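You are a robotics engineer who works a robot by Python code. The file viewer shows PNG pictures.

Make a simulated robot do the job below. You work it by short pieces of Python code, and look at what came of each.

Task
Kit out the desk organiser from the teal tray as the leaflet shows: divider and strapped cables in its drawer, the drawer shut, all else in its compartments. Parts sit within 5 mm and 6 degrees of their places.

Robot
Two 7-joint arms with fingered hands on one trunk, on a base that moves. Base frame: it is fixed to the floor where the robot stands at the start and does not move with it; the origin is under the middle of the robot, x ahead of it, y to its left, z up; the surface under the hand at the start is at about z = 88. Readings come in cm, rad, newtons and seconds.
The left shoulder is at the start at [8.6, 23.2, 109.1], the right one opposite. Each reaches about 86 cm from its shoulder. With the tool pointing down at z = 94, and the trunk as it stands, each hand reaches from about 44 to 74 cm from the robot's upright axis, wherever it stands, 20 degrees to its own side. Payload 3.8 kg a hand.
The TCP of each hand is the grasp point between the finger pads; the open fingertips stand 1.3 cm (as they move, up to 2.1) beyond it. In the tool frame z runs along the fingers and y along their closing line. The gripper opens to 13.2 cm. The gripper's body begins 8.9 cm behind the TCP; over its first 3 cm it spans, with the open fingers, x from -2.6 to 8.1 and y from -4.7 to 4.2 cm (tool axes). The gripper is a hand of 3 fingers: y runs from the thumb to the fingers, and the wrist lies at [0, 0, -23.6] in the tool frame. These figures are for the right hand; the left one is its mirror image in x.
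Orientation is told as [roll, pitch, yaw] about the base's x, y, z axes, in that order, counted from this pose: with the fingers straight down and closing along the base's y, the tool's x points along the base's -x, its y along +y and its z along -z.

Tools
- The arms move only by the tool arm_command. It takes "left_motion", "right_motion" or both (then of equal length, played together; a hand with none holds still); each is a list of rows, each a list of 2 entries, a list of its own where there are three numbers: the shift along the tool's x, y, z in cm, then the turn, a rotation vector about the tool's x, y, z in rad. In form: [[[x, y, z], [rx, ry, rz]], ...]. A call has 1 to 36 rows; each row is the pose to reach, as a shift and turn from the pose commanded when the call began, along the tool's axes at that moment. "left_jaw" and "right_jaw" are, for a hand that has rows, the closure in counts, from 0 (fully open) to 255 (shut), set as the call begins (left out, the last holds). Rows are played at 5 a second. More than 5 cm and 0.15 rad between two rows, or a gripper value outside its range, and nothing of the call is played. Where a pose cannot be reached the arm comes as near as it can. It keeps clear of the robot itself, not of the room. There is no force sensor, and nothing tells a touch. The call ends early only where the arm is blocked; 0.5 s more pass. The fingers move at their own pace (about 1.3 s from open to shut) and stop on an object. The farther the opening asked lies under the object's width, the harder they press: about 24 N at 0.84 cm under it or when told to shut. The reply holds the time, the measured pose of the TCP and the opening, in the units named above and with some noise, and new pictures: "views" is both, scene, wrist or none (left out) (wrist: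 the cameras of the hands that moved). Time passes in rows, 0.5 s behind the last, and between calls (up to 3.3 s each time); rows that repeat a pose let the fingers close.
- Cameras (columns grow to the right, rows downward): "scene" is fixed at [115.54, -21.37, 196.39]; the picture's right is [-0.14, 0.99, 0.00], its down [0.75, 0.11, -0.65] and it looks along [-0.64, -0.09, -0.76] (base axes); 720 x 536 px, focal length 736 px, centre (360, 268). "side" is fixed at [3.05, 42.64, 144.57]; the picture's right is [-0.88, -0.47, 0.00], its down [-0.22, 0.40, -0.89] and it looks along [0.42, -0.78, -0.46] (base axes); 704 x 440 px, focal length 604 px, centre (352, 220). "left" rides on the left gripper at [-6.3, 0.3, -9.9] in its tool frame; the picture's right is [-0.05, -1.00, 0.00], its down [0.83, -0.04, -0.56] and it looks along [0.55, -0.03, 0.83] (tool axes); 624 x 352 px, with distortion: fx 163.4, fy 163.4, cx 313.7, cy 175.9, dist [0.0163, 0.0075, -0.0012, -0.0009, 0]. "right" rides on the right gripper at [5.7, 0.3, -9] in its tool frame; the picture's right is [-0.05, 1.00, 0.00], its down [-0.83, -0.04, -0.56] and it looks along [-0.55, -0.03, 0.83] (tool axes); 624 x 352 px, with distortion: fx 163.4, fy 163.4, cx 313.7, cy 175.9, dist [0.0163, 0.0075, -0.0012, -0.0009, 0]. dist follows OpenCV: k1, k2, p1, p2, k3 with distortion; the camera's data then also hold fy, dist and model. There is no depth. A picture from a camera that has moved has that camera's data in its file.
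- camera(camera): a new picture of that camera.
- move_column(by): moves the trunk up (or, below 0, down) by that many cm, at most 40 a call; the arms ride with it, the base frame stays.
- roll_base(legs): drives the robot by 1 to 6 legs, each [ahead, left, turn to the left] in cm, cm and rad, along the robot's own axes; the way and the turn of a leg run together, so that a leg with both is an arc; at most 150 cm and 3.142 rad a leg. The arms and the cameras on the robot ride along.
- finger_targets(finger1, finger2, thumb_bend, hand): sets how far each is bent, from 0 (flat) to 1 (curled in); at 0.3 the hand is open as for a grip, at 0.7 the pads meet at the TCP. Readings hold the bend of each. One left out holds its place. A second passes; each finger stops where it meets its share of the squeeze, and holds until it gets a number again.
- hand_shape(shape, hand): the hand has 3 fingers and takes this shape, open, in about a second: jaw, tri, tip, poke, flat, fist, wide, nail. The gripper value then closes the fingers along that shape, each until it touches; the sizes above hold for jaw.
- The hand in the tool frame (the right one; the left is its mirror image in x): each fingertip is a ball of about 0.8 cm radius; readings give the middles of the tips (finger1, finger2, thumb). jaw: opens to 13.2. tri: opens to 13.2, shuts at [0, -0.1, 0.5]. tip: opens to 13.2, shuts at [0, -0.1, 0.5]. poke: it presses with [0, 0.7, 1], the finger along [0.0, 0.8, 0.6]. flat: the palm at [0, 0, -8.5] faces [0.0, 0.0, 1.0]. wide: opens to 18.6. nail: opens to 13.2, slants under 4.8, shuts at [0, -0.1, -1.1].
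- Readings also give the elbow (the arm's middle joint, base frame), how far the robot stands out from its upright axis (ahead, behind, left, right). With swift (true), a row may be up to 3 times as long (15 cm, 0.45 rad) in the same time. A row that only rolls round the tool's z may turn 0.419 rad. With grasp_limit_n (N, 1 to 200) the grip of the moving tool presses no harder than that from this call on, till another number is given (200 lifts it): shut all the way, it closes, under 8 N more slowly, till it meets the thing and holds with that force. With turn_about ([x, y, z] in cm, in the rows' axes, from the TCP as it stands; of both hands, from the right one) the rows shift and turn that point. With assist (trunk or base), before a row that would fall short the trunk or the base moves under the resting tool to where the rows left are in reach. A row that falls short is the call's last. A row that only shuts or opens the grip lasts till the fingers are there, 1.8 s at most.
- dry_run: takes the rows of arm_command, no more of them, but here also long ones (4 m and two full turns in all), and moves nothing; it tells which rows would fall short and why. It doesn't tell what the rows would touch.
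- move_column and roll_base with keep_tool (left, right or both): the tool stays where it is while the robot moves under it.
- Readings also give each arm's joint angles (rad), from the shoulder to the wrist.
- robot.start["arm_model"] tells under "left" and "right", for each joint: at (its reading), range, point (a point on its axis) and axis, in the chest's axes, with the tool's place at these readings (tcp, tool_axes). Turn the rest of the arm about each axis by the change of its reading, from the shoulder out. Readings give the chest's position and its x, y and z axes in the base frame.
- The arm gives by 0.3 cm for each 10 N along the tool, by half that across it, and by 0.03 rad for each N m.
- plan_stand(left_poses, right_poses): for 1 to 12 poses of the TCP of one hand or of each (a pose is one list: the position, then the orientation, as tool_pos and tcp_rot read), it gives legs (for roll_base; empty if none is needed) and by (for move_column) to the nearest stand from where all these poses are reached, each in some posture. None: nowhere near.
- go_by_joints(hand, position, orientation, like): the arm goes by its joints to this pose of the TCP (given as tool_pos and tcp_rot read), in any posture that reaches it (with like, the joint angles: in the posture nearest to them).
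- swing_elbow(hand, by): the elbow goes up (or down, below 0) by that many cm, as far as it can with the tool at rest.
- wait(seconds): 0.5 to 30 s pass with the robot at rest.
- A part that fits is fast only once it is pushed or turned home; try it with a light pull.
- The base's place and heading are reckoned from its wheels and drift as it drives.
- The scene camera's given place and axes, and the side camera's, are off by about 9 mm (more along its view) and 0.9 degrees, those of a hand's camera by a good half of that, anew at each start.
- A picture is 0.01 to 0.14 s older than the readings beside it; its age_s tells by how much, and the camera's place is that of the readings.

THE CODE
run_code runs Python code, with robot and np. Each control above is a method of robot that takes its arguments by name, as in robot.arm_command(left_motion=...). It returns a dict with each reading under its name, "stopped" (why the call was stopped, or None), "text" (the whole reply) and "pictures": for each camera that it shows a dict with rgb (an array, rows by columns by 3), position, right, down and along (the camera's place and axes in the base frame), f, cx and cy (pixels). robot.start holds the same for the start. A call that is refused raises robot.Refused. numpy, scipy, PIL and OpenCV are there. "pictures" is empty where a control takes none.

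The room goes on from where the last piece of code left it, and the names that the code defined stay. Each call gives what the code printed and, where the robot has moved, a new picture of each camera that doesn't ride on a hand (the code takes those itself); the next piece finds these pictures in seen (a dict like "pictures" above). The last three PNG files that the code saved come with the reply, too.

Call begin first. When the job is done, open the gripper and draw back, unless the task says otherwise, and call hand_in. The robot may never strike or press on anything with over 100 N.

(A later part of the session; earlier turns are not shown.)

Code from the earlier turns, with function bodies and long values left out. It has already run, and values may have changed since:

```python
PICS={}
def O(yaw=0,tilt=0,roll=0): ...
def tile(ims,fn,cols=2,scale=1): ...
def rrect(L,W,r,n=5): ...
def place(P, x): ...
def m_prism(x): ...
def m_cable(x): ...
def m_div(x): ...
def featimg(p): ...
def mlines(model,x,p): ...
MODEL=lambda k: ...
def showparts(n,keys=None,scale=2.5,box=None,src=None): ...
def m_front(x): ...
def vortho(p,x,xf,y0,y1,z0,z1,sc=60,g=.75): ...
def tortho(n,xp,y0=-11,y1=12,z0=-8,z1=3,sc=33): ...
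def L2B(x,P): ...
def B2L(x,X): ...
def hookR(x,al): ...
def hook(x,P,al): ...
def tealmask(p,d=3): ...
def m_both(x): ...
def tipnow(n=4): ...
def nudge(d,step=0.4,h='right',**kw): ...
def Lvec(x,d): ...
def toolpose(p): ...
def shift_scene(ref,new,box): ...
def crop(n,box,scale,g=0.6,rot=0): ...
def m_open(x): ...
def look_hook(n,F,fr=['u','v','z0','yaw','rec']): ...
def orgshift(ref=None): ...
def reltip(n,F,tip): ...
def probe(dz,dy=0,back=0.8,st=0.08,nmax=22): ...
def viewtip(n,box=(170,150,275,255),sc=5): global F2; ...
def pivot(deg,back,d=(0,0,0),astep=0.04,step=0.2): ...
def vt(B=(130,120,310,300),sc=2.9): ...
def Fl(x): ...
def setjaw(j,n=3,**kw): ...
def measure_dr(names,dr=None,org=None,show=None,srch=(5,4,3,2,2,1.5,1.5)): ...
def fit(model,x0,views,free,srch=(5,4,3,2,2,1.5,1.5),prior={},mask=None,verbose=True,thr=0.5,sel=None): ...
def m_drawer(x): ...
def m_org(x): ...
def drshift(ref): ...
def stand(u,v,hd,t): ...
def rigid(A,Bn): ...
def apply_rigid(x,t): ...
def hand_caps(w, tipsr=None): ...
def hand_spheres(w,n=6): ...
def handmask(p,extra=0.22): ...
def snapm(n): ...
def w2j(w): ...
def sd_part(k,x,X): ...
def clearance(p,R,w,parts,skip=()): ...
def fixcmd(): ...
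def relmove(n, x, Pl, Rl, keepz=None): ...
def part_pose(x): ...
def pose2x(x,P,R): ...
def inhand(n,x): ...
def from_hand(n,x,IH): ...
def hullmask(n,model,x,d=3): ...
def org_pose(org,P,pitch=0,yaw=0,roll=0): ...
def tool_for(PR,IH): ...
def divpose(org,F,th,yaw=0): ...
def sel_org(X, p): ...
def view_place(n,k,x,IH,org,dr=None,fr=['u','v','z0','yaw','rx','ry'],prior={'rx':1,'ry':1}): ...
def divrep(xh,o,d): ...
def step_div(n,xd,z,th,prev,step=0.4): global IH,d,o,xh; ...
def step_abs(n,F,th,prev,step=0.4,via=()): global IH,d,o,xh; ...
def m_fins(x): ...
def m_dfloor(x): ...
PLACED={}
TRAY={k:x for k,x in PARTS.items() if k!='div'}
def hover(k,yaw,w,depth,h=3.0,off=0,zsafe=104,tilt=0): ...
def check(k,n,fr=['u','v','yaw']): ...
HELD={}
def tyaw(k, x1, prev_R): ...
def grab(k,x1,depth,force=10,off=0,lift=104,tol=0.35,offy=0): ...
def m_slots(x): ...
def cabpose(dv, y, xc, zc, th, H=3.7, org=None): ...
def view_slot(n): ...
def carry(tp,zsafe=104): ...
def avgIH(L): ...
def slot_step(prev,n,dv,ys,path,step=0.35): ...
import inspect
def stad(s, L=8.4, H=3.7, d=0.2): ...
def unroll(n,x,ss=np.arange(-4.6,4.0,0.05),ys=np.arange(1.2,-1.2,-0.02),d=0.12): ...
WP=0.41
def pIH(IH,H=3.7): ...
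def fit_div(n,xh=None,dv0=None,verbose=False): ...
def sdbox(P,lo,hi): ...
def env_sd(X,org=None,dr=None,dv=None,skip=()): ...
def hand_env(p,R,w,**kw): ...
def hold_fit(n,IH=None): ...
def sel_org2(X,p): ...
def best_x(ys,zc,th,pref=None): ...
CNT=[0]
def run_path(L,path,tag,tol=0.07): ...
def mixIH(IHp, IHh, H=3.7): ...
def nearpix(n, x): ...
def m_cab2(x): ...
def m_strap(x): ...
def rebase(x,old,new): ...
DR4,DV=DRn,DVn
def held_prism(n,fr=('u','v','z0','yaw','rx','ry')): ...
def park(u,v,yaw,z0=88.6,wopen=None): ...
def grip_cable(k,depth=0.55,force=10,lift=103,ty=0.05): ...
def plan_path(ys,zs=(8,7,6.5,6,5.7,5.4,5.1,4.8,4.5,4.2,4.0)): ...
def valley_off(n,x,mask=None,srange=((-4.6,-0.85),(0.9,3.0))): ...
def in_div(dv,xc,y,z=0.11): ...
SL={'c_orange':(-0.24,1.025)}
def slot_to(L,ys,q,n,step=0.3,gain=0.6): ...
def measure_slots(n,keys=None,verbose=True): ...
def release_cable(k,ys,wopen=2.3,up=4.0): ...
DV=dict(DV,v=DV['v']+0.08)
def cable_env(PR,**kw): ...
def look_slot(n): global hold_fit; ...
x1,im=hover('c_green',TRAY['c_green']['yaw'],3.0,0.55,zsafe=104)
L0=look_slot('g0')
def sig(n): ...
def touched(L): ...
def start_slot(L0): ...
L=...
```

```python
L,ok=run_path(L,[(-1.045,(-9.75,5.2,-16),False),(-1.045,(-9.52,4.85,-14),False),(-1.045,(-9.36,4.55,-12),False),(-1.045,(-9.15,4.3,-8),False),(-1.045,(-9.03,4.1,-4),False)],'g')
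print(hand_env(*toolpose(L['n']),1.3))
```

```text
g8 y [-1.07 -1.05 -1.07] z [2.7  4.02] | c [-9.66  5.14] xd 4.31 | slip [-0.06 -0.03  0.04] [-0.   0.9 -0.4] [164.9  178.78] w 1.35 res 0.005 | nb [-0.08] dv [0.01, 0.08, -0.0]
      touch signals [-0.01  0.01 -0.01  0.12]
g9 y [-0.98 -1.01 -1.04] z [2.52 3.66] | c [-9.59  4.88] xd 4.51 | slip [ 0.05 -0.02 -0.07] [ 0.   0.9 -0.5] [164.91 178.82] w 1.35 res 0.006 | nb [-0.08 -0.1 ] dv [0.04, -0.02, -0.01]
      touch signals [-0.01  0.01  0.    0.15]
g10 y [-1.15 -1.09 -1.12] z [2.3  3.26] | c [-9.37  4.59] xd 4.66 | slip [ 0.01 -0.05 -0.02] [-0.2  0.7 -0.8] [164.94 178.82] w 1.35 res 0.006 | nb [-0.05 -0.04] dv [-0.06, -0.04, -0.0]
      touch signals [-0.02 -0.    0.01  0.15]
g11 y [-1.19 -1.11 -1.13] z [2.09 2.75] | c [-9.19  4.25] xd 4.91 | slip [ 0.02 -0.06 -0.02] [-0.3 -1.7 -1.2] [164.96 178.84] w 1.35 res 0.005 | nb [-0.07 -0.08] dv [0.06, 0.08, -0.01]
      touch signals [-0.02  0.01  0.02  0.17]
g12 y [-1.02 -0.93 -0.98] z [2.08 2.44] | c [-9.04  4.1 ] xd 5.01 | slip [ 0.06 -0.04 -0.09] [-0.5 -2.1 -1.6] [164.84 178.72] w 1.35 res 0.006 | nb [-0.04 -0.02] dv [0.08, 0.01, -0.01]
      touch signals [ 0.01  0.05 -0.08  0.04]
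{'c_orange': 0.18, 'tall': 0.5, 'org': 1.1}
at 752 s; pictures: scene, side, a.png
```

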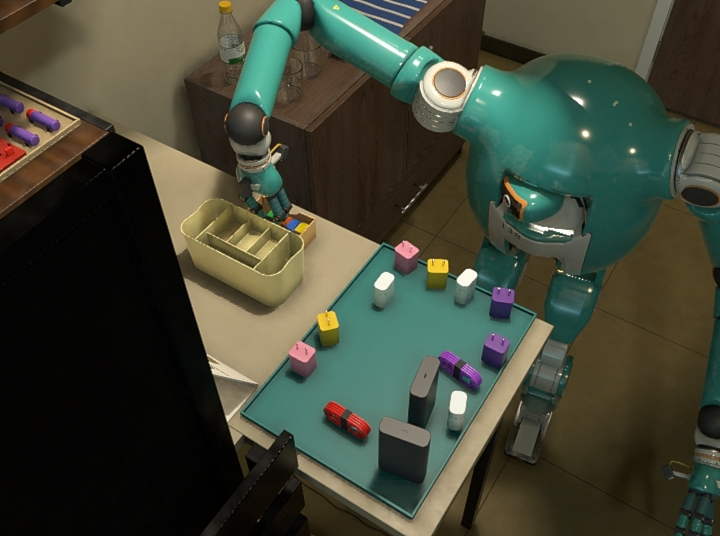

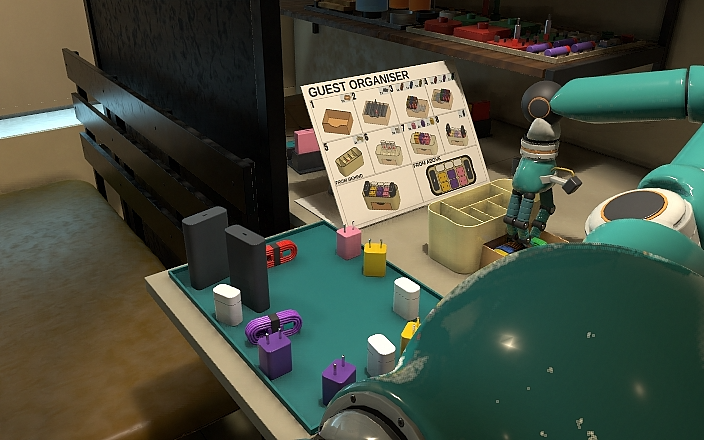

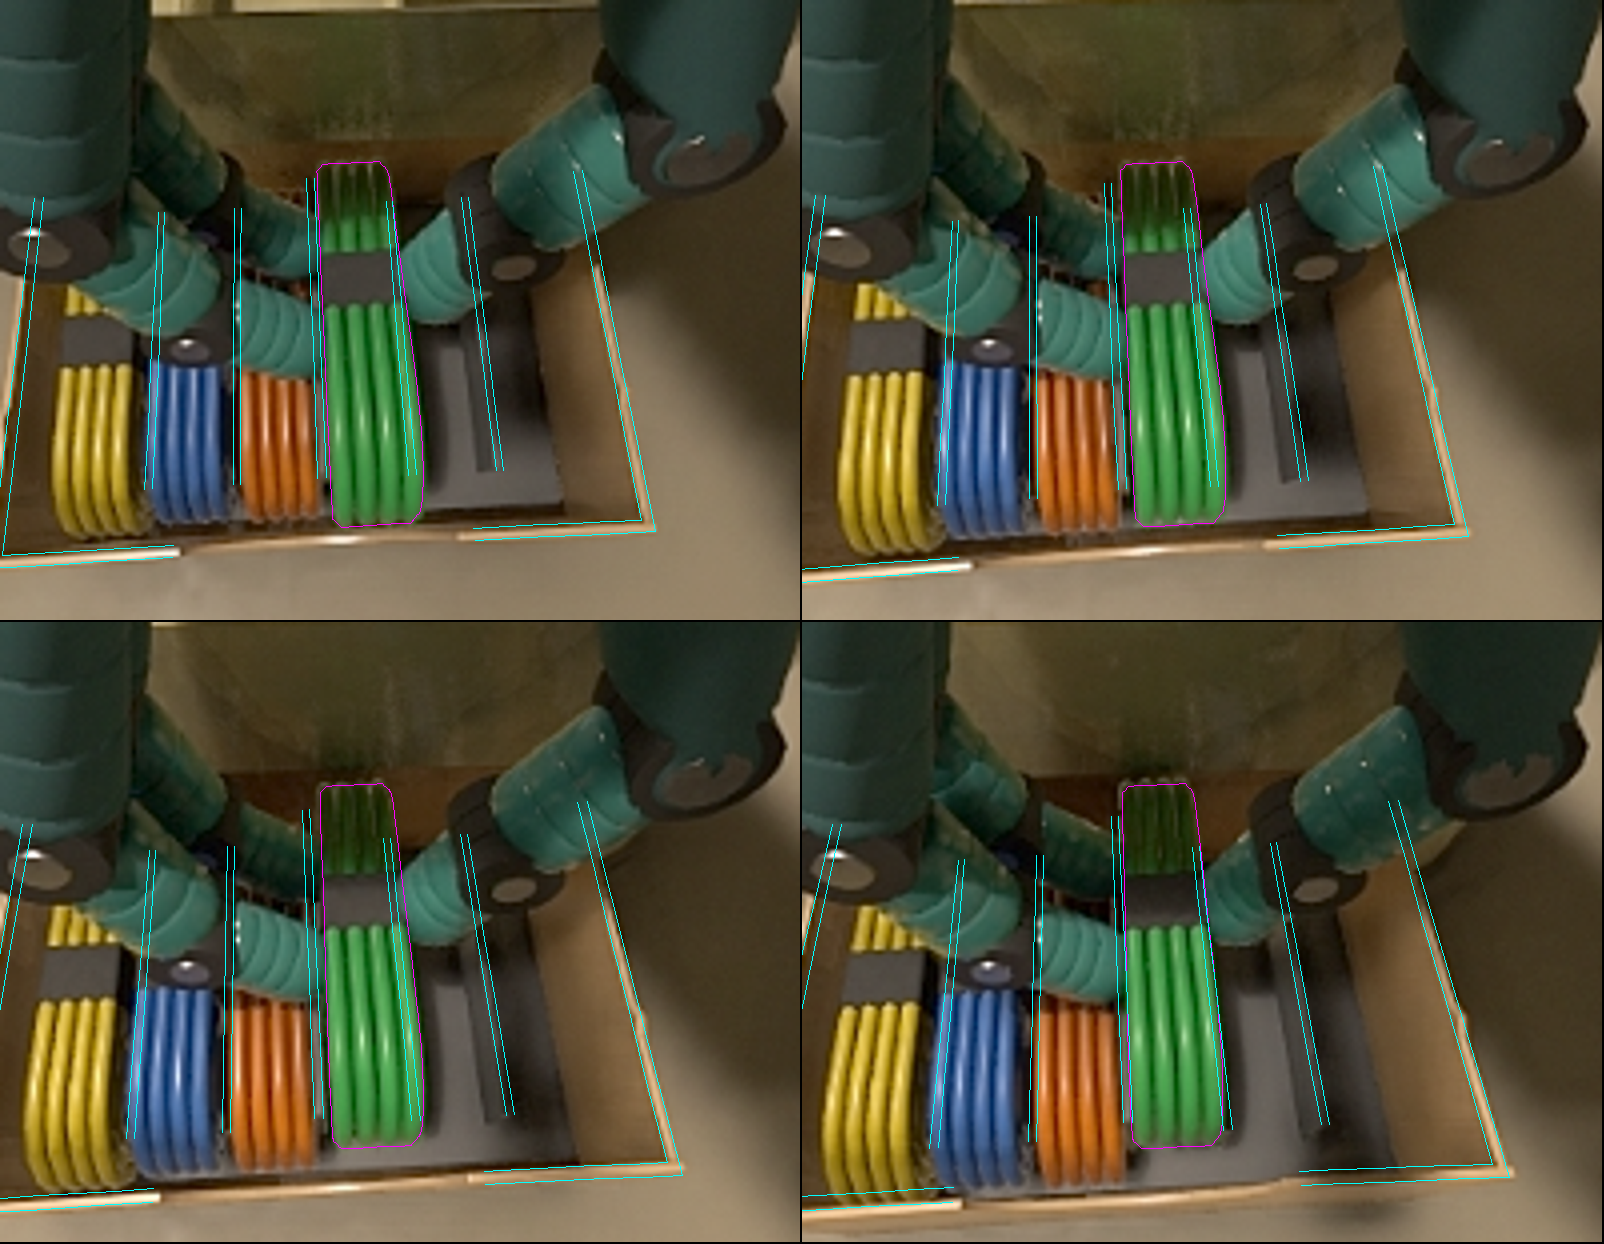

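```python
release_cable('c_green',-1.045,wopen=2.3)
```

```text
c_green_r0 c_orange in div [-0.23  0.97] x in drawer 4.69 q [ 1. 34.]
c_green_r0 c_blue in div [-0.17  3.06] x in drawer 4.72 q [ 0.98 38.  ]
c_green_r0 c_yellow in div [-0.41  5.07] x in drawer 4.45 q [ 0.91 38.  ]
c_green_r0 c_green in div [-0.17 -1.11] x in drawer 4.78 q [ 0.99 38.  ]
c_green_r1 c_orange in div [-0.32  0.93] x in drawer 4.57 q [ 0.99 38.  ]
c_green_r1 c_blue in div [-0.23  2.98] x in drawer 4.62 q [ 0.96 38.  ]
c_green_r1 c_yellow in div [-0.37  5.  ] x in drawer 4.45 q [ 0.95 38.  ]
c_green_r1 c_green in div [-0.13 -1.12] x in drawer 4.78 q [ 0.97 38.  ]
dv [0.08, 0.01, -0.0] dr [0.11, 0.02, -0.79, -0.19]
at 757 s; pictures: scene, side, a.png
```

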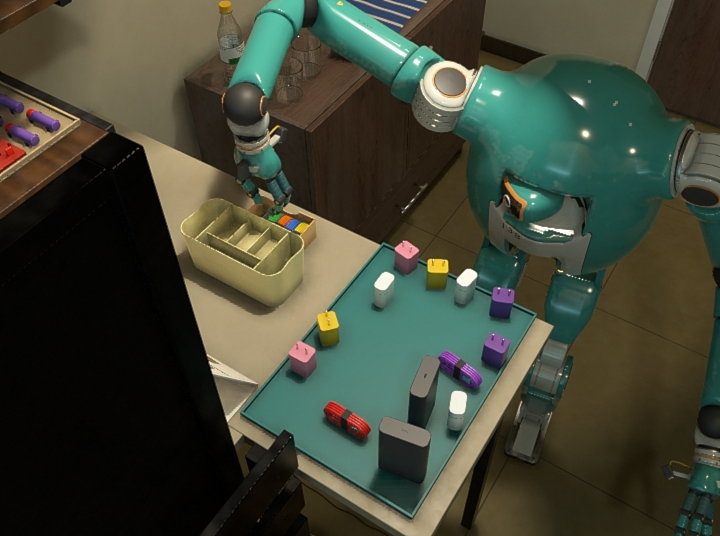

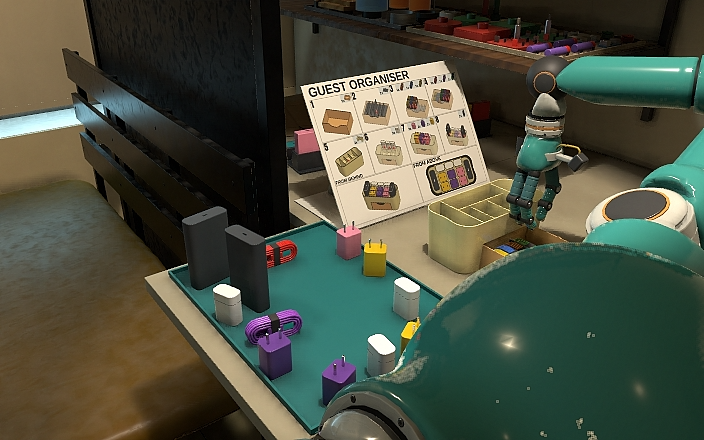

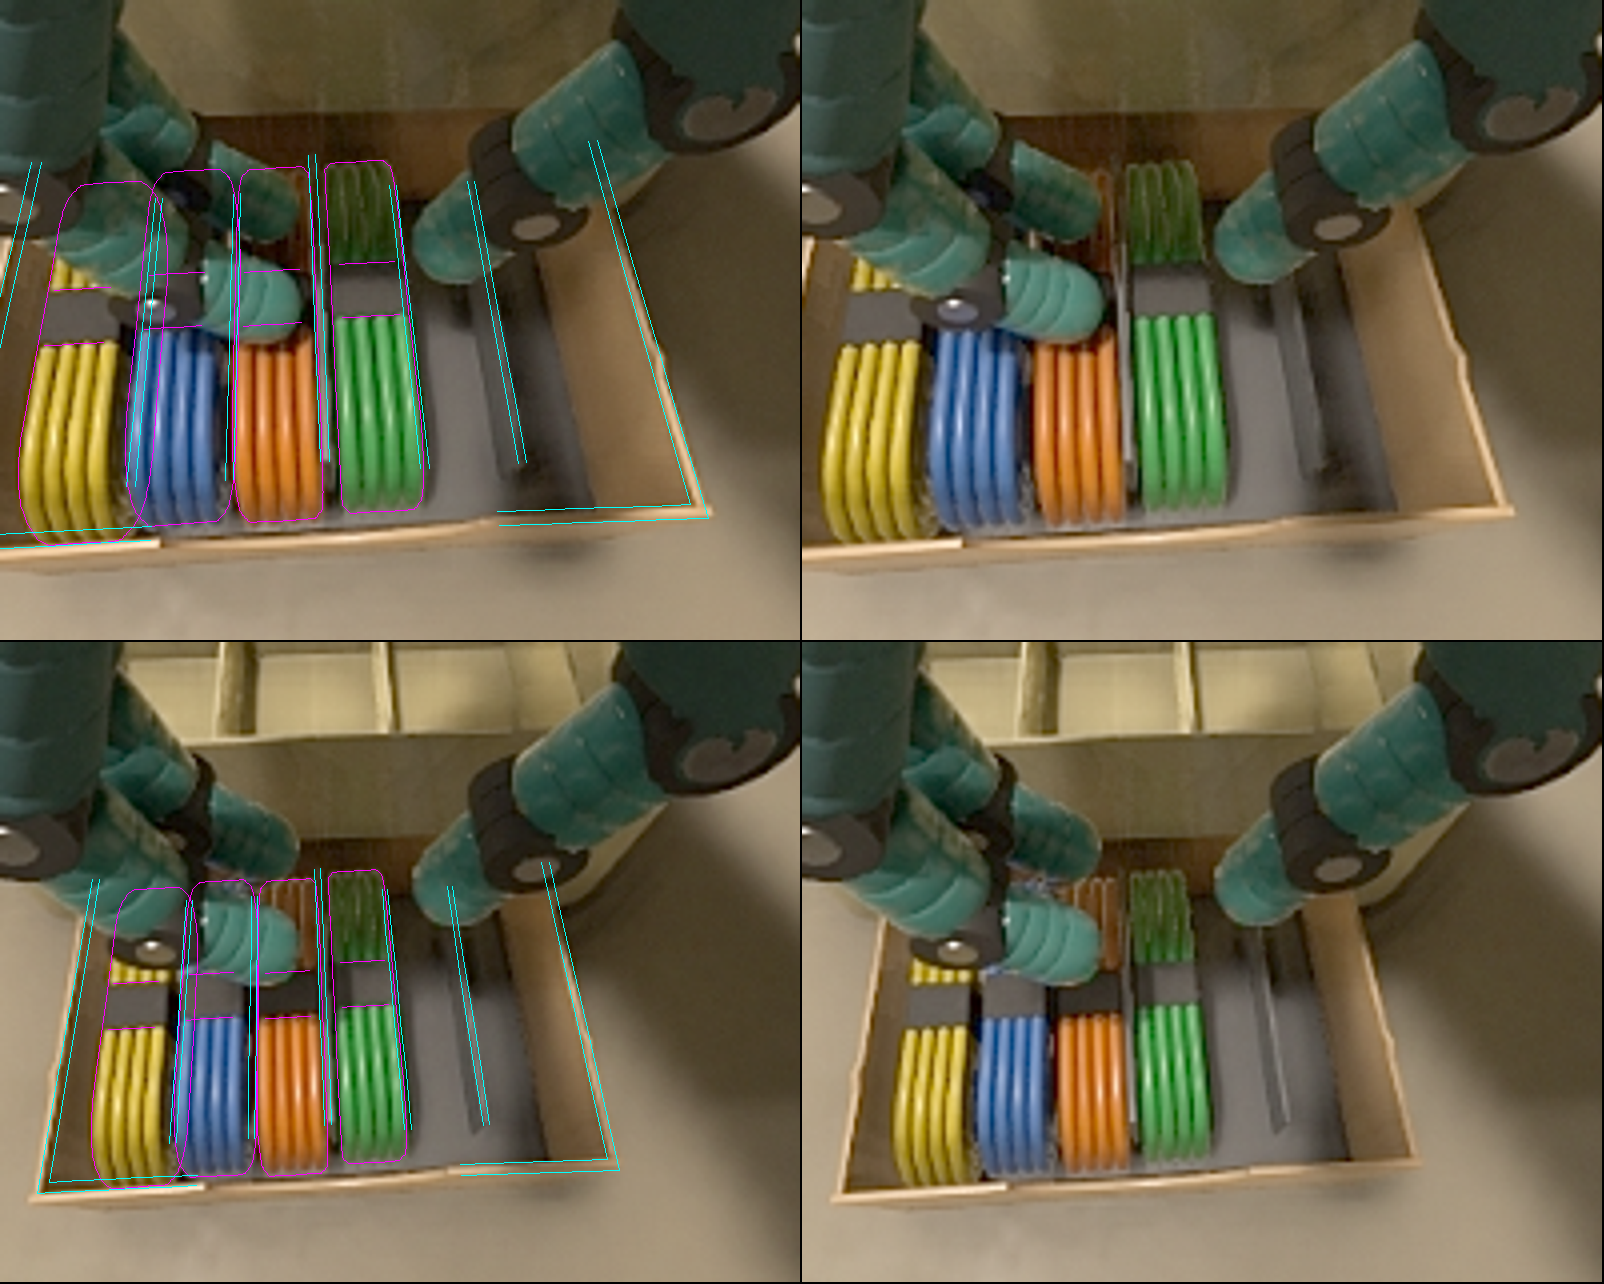

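```python
SL['c_green']=(-0.13,-1.05); PLACED['c_green']=in_div(DV,*SL['c_green'])
x=TRAY['c_purple']
for yw in (x['yaw'],x['yaw']-180):
    for w in (2.5,3.0):
        Rg=O(yw,0); Pg=L2B(x,[0,0,3.6]); print(round(yw),w,clearance(Pg,Rg,w,TRAY,['c_purple']),clearance(Pg+[0,0,3],Rg,w,TRAY,['c_purple']))
```

```text
78 2.5 {'purple2': 0.28, 'bank1': 0.77, 'case2': 2.71} {'bank1': 0.77, 'purple2': 2.09, 'case2': 3.72}
78 3.0 {'purple2': 0.06, 'bank1': 0.68, 'case2': 2.64} {'bank1': 0.68, 'purple2': 1.85, 'case2': 3.59}
-102 2.5 {'bank1': 0.91, 'purple2': 1.05, 'case2': 1.57} {'bank1': 0.91, 'purple2': 2.49, 'case2': 2.61}
-102 3.0 {'bank1': 0.74, 'purple2': 0.94, 'case2': 1.44} {'bank1': 0.74, 'purple2': 2.28, 'case2': 2.46}
at 757 s; pictures: none, as the robot has not moved
```

```python
x1,im=hover('c_purple',TRAY['c_purple']['yaw']-180,2.7,0.55,zsafe=105,h=3.5)
tile([im,showparts('c_purple_h',scale=2.2,src=TRAY,box=(130,20,500,352),keys=['bank1','purple2','case2','c_purple'])],'a.png')
```

```text
clearance {'bank1': 0.84, 'purple2': 1.01, 'case2': 1.52}
{'u': 49.43, 'v': 4.76, 'yaw': 78.02} n 192 med 0.14 sd [0.01 0.03 0.27]
c_purple moved by [np.float64(0.09), np.float64(0.04), np.float64(-0.13)] tcp in part [ 0.1  -0.09  6.94]  0.25  0.01 -0.17] rot_err [-0.003, 0.003, -0.003] w 2.7 q [2.042, 0.749, -1.377, 1.663, 1.768, -1.532, 1.628] elb [29.05, -38.69, 120.1] stopped None
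at 763 s; pictures: scene, side, a.png
```

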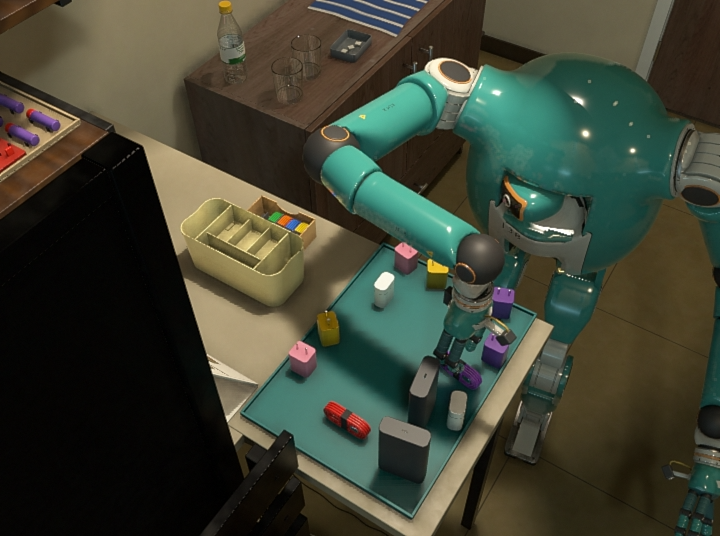

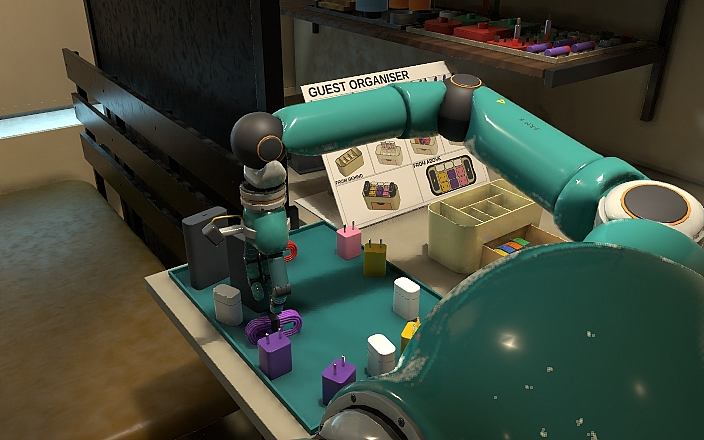

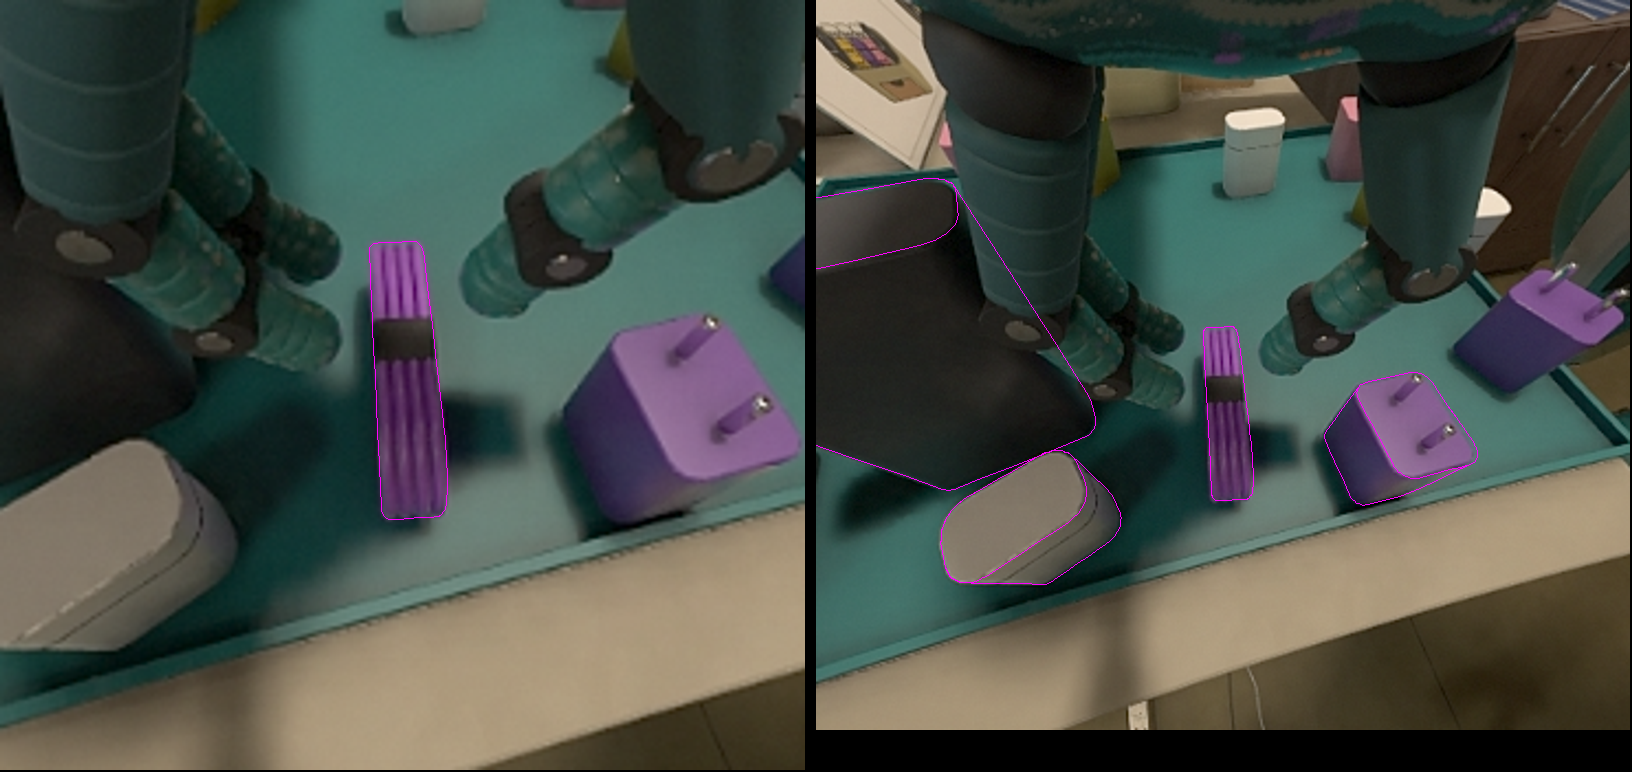

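```python
TRAY['c_purple']=x1
ims=grip_cable('c_purple',lift=106)
def fit_div(n,xh=None,dv0=None,verbose=False):
    p=PICS[n]; m=handmask(p)
    if xh is not None: m=m|hullmask(n,m_cable,xh,1)
    m0=p.get('mask'); p['mask']=m
    dr=fit(m_drawer,DR4,[n],['u','v','yaw','z0'],srch=(4,3,2,1.5,1.2,1),verbose=verbose,prior={'z0':0.1,'yaw':0.3})
    p['mask']=m0
    # divider from the seated cables' wire gaps
    dv=dict(DV); yh=B2L(DV,toolpose(n)[0])[1]; offs=[]; ws=[]
    for kk,(xc,y) in SL.items():
        r=valley_off(n,in_div(dv,xc,y),m,((-4.6,-0.85),))
        if r and r[2]>0.7 and r[3]>10: offs.append(r[0]); ws.append(1/(1+((y-yh)/2)**2))
    if offs:
        z=np.sum(np.array(ws)*np.exp(2j*np.pi*np.array(offs)/WP)); P0,Rp=part_pose(dv); dv=pose2x(dv,P0+Rp@[0,np.angle(z)*WP/2/np.pi,0],Rp)
    return dv,dr
DV=dict(DV,v=DV['v']-0.02)
for k in SL: PLACED[k]=in_div(DV,*SL[k])
pp=plan_path(-3.135,zs=(8,6.5,6,5.7,5.4,5.1,4.8,4.5,4.3,4.1))
carry(tool_for(cabpose(DV,-3.22,-10.3,8.2,-17),HELD['IH']),106)
L0=look_slot('p0'); tile(ims+[L0['im'],crop('p0',(225,110,425,265),4,g=0.6)],'a.png')
```

```text
top in hand [0.03 0.06 1.4 ] yaw -0.2 e [0.03 0.01 1.49] res 0.009 rx 0.0
   top in hand [ 0.1   0.08 -0.1 ] yaw -0.2 e [ 0.1   0.03 -0.04] res 0.008 rx 0.2
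width 1.25
   before bottom [0.11 0.08 3.6 ] top [ 0.1   0.08 -0.1 ] rot [-0.1  0.3 -0.2]
   lifted bottom [0.02 0.   3.67] top [ 0.05  0.11 -0.02] rot [-1.7 -0.6  0.3]
   high   bottom [-0.05 -0.02  3.73] top [0.01 0.11 0.04] rot [-2.  -1.   0.3] w 1.24
[-10.2, 8.0, -16.0] {'org': 0.55, 'back': 2.2, 'front': 2.1} {'org': 1.78, 'side': 3.61, 'c_green': 3.67}
[-10.1, 6.5, -18.0] {'org': 0.52, 'back': 1.54, 'front': 0.91} {'org': 1.1, 'c_green': 2.11, 'side': 2.22}
[-10.1, 6.0, -18.0] {'org': 0.55, 'back': 1.49, 'front': 0.52} {'org': 0.94, 'c_green': 1.61, 'side': 1.79}
[-10.0, 5.7, -20.0] {'org': 0.56, 'back': 1.41, 'front': 0.46} {'org': 0.5, 'c_green': 1.25, 'side': 1.53}
[-9.8, 5.4, -18.0] {'org': 0.42, 'back': 1.19, 'front': 0.37} {'org': 0.38, 'c_green': 1.0, 'side': 1.3}
[-9.7, 5.1, -16.0] {'org': 0.41, 'back': 1.06, 'front': 0.28} {'org': 0.36, 'c_green': 0.75, 'side': 1.1}
[-9.5, 4.8, -12.0] {'org': 0.3, 'back': 0.82, 'front': 0.31} {'org': 0.5, 'c_green': 0.56, 'side': 0.93}
[-9.4, 4.5, -10.0] {'org': 0.36, 'back': 0.71, 'front': 0.37} {'c_green': 0.31, 'org': 0.54, 'side': 0.75}
[-9.3, 4.3, -10.0] {'org': 0.44, 'back': 0.61, 'front': 0.47} {'c_green': 0.1, 'org': 0.42, 'side': 0.63}
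[-9.2, 4.1, -8.0] {'org': 0.46, 'back': 0.49, 'front': 0.56} {'c_green': -0.05, 'org': 0.51, 'side': 0.52}
p0 y [-3.22 -3.27 -3.28] z [5.44 6.78] | c [-10.05   7.88] xd 3.81 | slip [-0.02  0.   -0.01] [0.3 1.4 0.7] [164.69 178.92] w 1.26 res 0.005 | nb [-0.  0.] dv [0.06, 0.0, -0.0]
at 781 s; pictures: scene, side, a.png
```

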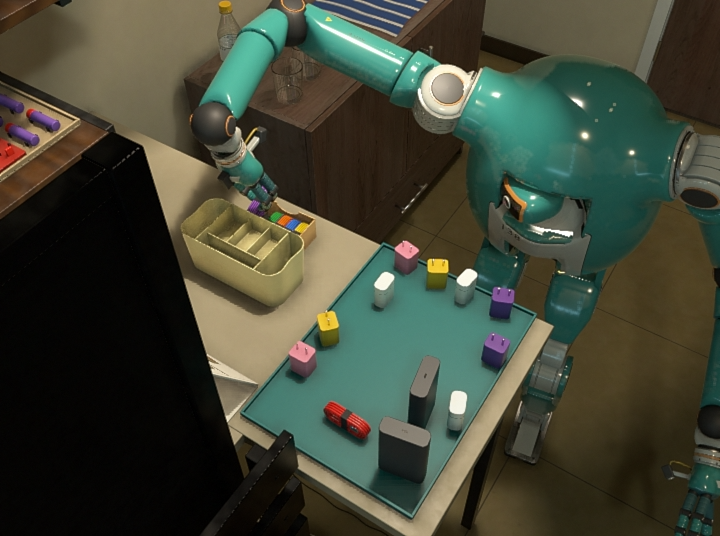

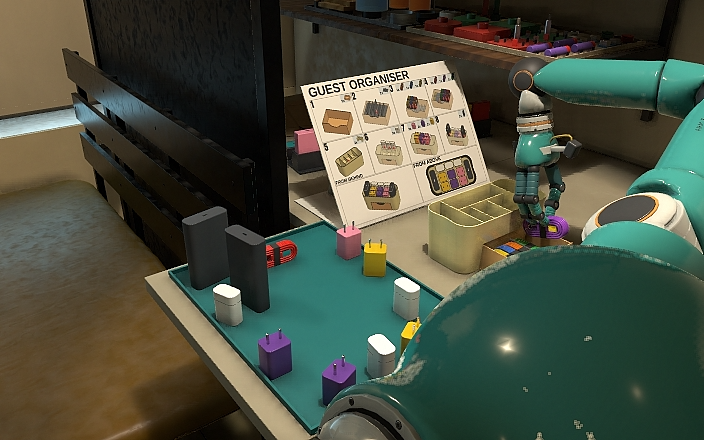

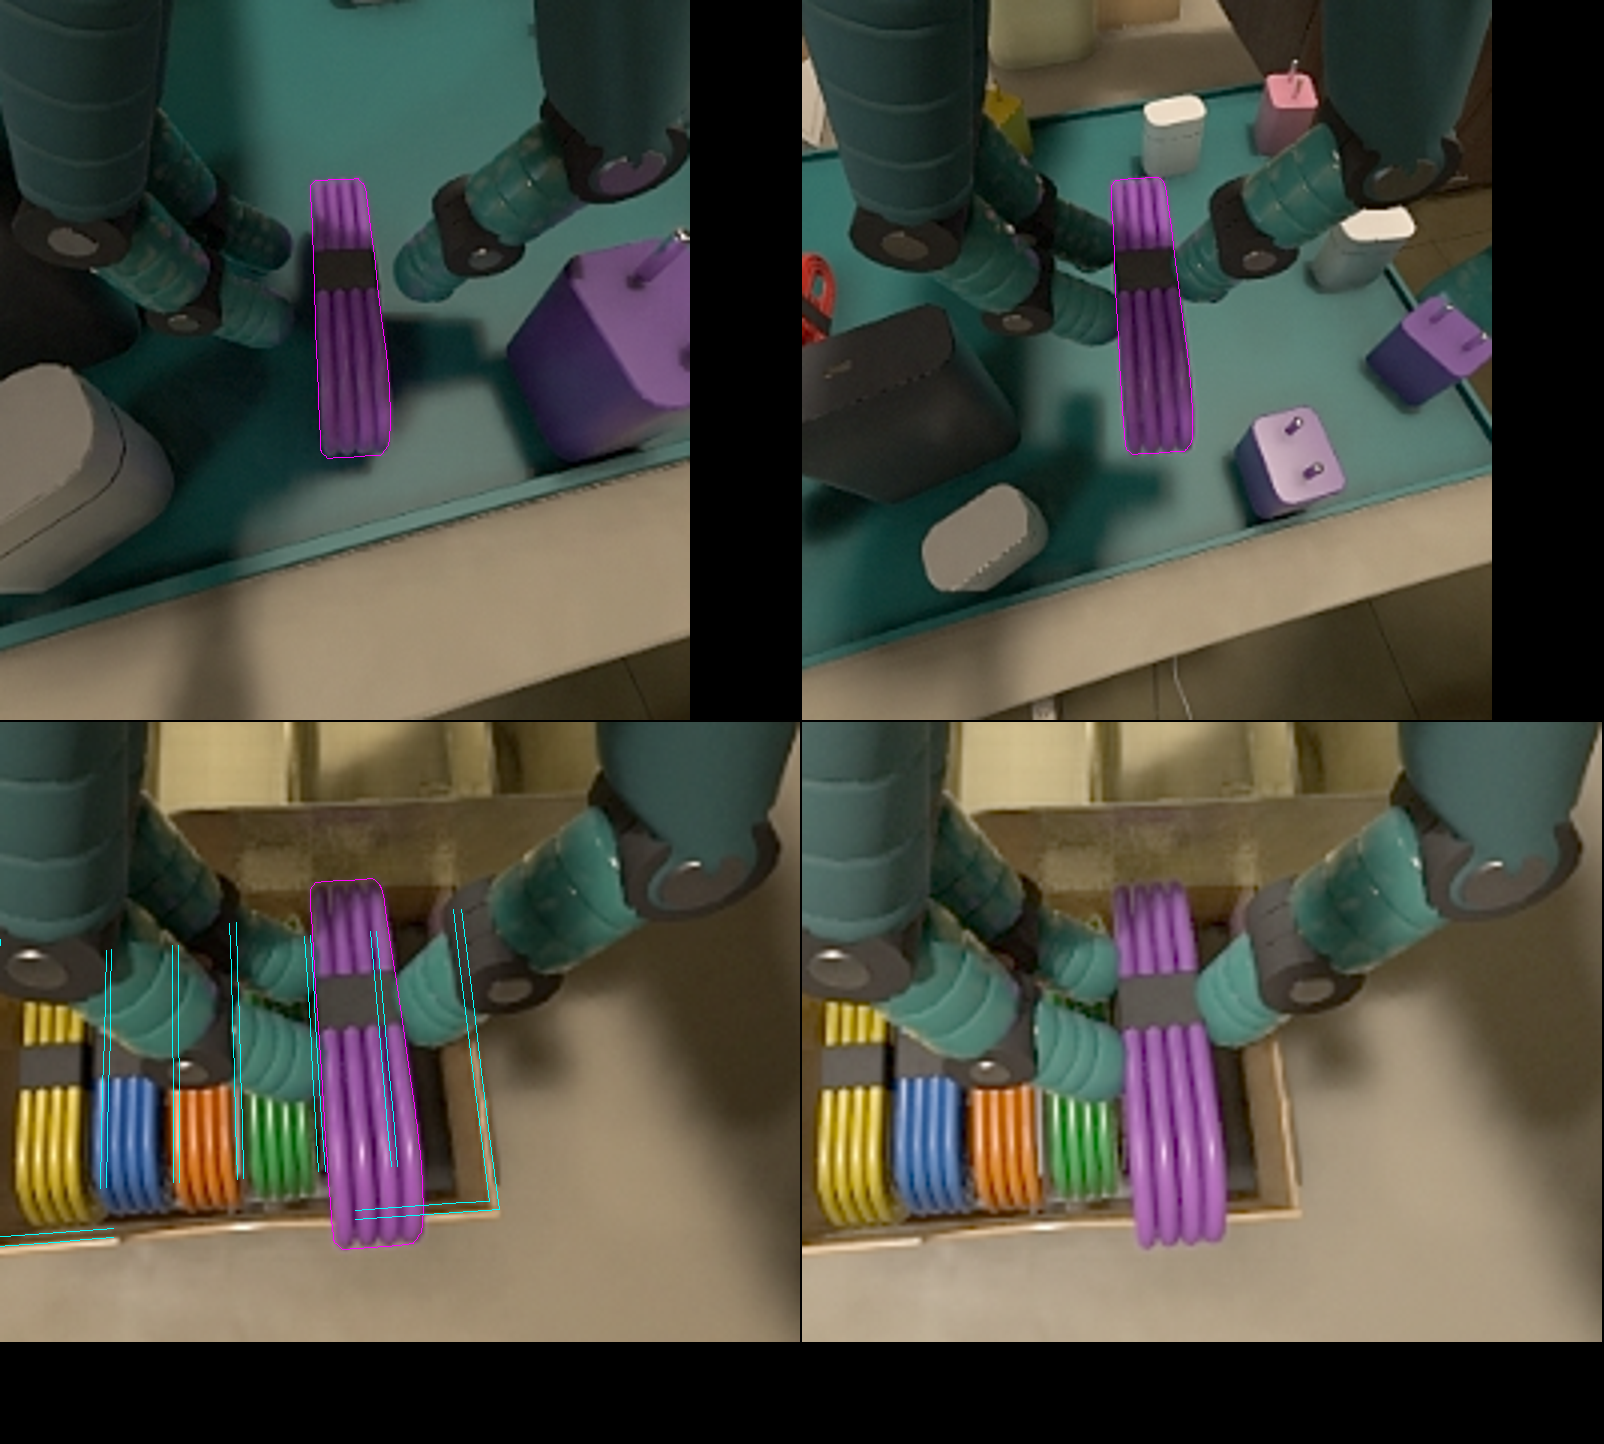

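```python
start_slot(L0)
L,ok=run_path(L0,[(-3.2,(-10.2,7.1,-17),True),(-3.17,(-10.12,6.5,-18),False),(-3.14,(-10.08,6.05,-18),False),(-3.135,(-9.97,5.7,-19),True)],'p')
```

```text
p1 y [-3.18 -3.24 -3.24] z [4.6  6.02] | c [-10.1    7.07] xd 3.83 | slip [ 0.01  0.   -0.02] [0.2 0.5 0.4] [164.68 178.9 ] w 1.26 res 0.006 | nb [-0.01  0.01] dv [-0.06, 0.0, 0.0]
      touch signals [-0.   -0.   -0.01 -0.01]
p2 y [-3.17 -3.19 -3.2 ] z [4.02 5.46] | c [-10.09   6.5 ] xd 3.89 | slip [ 0.04  0.01 -0.06] [ 0.3 -1.2  0.5] [164.67 178.89] w 1.26 res 0.006 | nb [-0.01  0.01] dv [0.13, 0.0, -0.0]
      touch signals [-0.   -0.   -0.02 -0.02]
p3 y [-3.15 -3.16 -3.21] z [3.55 4.99] | c [-10.03   6.03] xd 3.93 | slip [ 0.04 -0.05 -0.05] [ 0.8 -0.7  0.3] [164.63 178.81] w 1.25 res 0.006 | nb [-0.01  0.01] dv [-0.05, 0.0, 0.0]
      touch signals [-0.05 -0.03 -0.08 -0.14]
p4 y [-3.2  -3.2  -3.24] z [3.28 4.78] | c [-9.95  5.78] xd 4.11 | slip [ 0.03 -0.06 -0.03] [ 0.9 -0.9  0.4] [164.63 178.81] w 1.25 res 0.007 | nb [ 0. -0.] dv [0.0, 0.0, -0.0]
      touch signals [-0.06 -0.04 -0.07 -0.14]
TOUCH
at 786 s; pictures: scene, side, a.png
```

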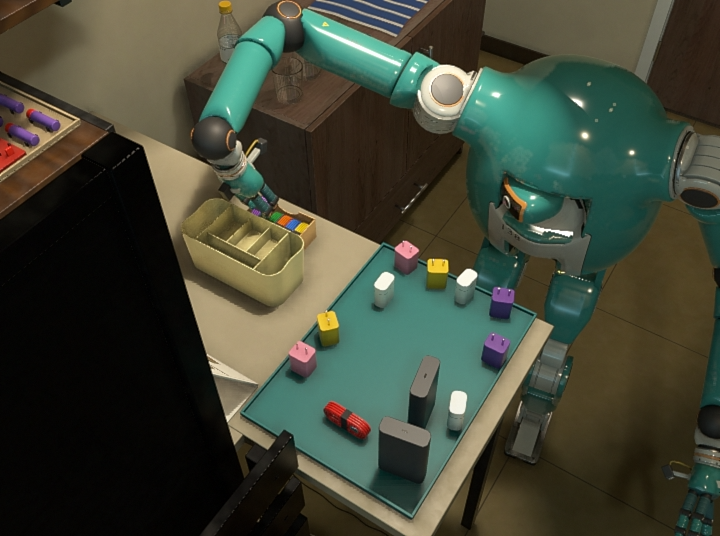

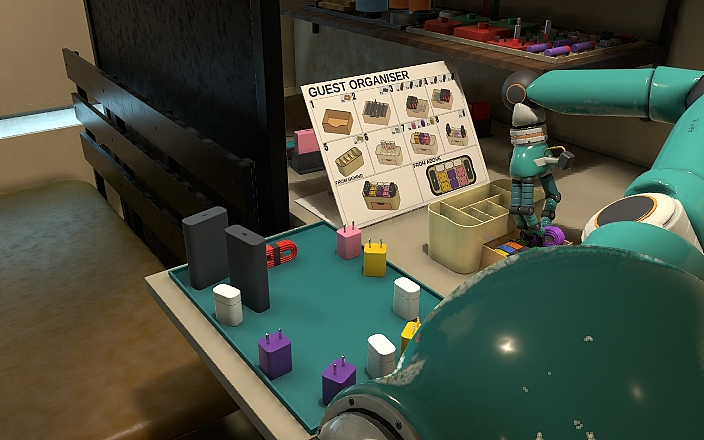

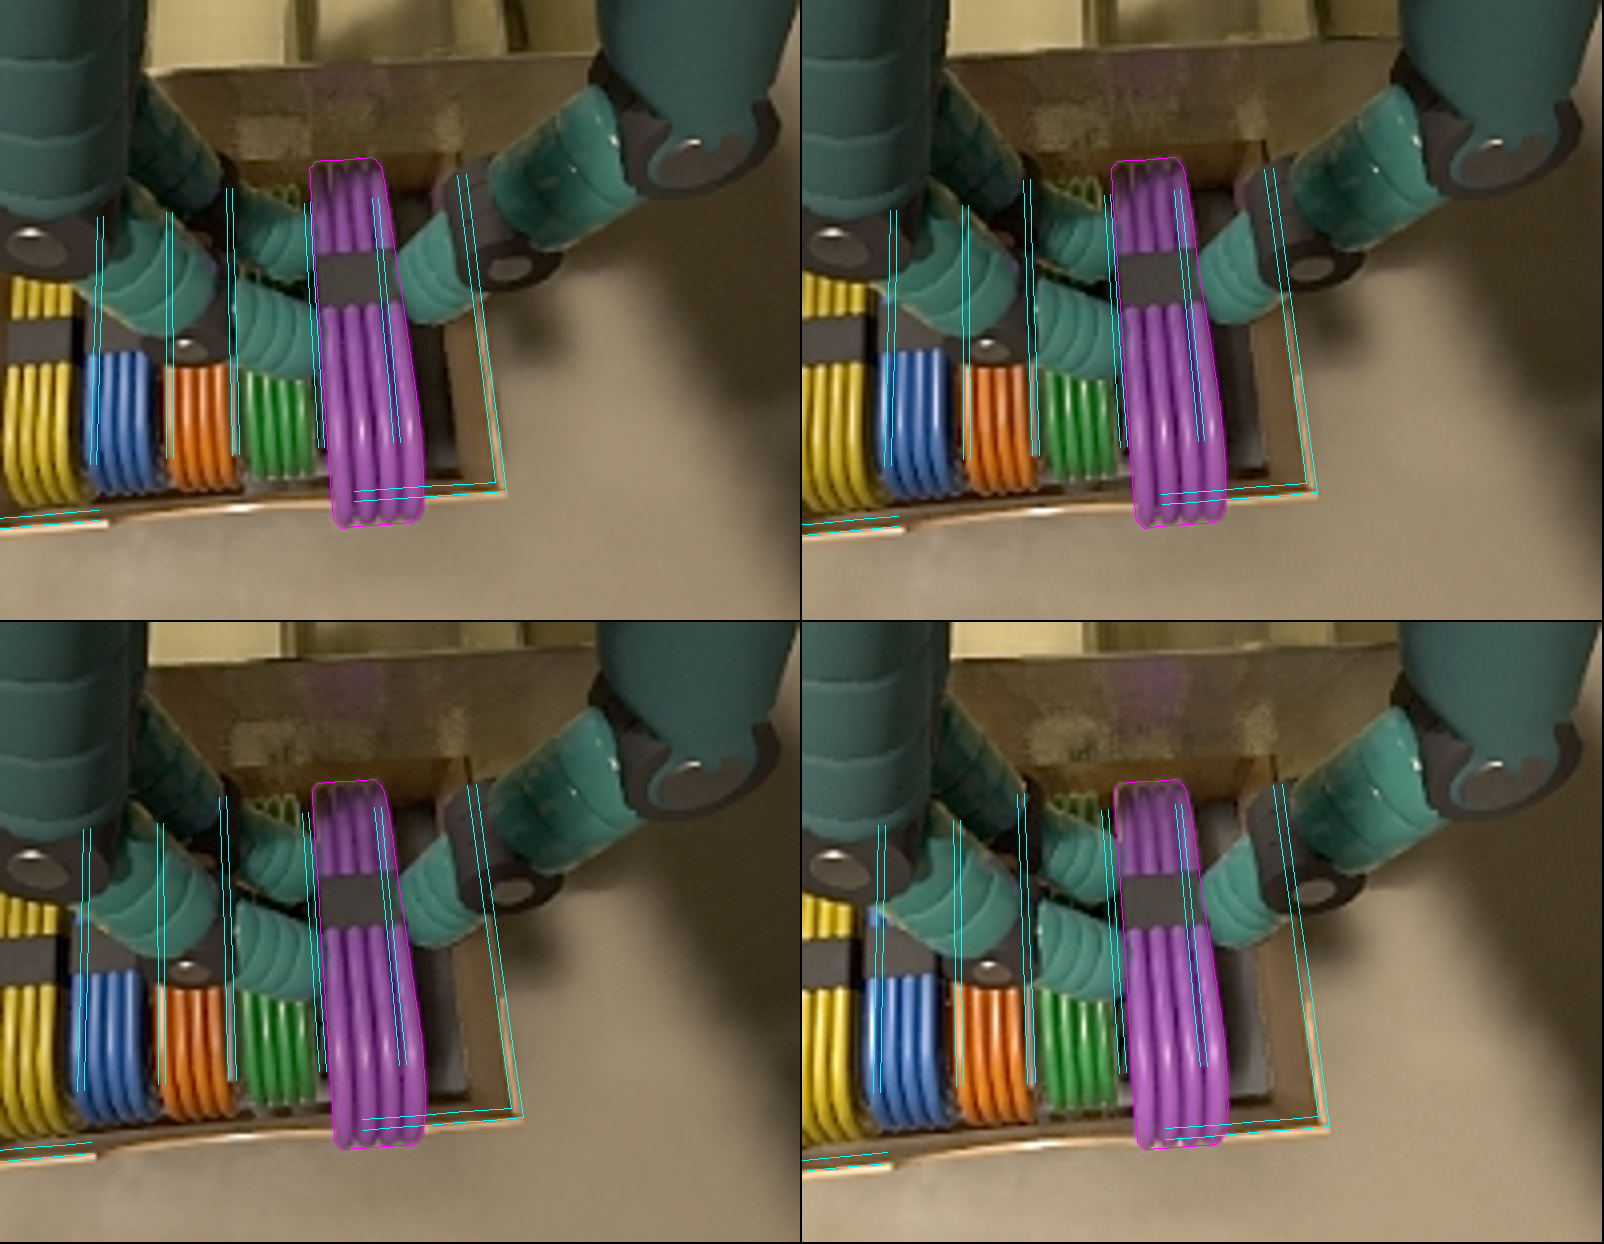

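```python
for n in ['p2','p3','p4']: print(PICS[n]['st']['right_fingertips'])
HELD['IH']=mixIH(hold_fit('p4b')[1],HELD['IH']); HELD['IHs']=HELD['IH']; HELD['sig']=sig('p4b'); print(pIH(HELD['IH']))
tg=L['tgt']; L=look_slot('p4c'); L['tgt']=tg
L,ok=run_path(L,[(-3.135,(-9.8,5.4,-18),True),(-3.135,(-9.66,5.1,-15.5),False),(-3.135,(-9.5,4.8,-12.5),False),(-3.135,(-9.33,4.5,-9.5),False),(-3.135,(-9.12,4.25,-6),False)],'p')
print(hand_env(*toolpose(L['n']),1.3))
```

```text
[[1.27, 1.34, 0.46], [-1.19, 1.39, 0.61], [0.04, -1.52, 0.42]]
[[1.21, 1.29, 0.47], [-1.19, 1.39, 0.61], [-0.06, -1.63, 0.39]]
[[1.21, 1.29, 0.47], [-1.23, 1.34, 0.49], [-0.06, -1.63, 0.39]]
bottom [0.02 0.08 3.7 ] top [0.02 0.03 0.  ] rot [ 0.7 -0.1  1. ]
p4c y [-3.12 -3.11 -3.26] z [3.29 4.79] | c [-9.95  5.79] xd 4.11 | slip [ 0.02  0.   -0.02] [ 0. -1.  0.] [164.62 178.84] w 1.25 res 0.006 | nb [-0. -0.] dv [-0.0, 0.0, 0.0]
p5 y [-3.08 -3.12 -3.13] z [2.93 4.42] | c [-9.57  5.43] xd 4.31 | slip [ 0.12  0.02 -0.12] [ 0.2 -1.   0.1] [164.56 178.82] w 1.24 res 0.006 | nb [-0.    0.01] dv [0.0, 0.0, -0.0]
      touch signals [ 0.01  0.01 -0.07  0.03]
p6 y [-3.23 -3.18 -3.18] z [2.87 4.11] | c [-9.45  5.27] xd 4.47 | slip [-0.03  0.02  0.12] [-0.3 -3.4 -0.5] [164.18 179.  ] w 1.25 res 0.006 | nb [0. 0.] dv [0.01, 0.0, -0.0]
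      touch signals [ 0.05  0.06 -0.44  0.2 ]
p7 y [-3.14 -3.01 -3.02] z [2.65 3.65] | c [-9.36  4.95] xd 4.49 | slip [0.05 0.04 0.01] [-0.9 -5.9 -1.6] [163.67 178.94] w 1.28 res 0.005 | nb [-0.01  0.01] dv [-0.01, 0.0, 0.0]
      touch signals [ 0.1   0.13 -0.91  0.16]
TOUCH
{'org': 0.45, 'c_green': 0.65, 'side': 1.18}
at 791 s; pictures: scene, side, a.png
```

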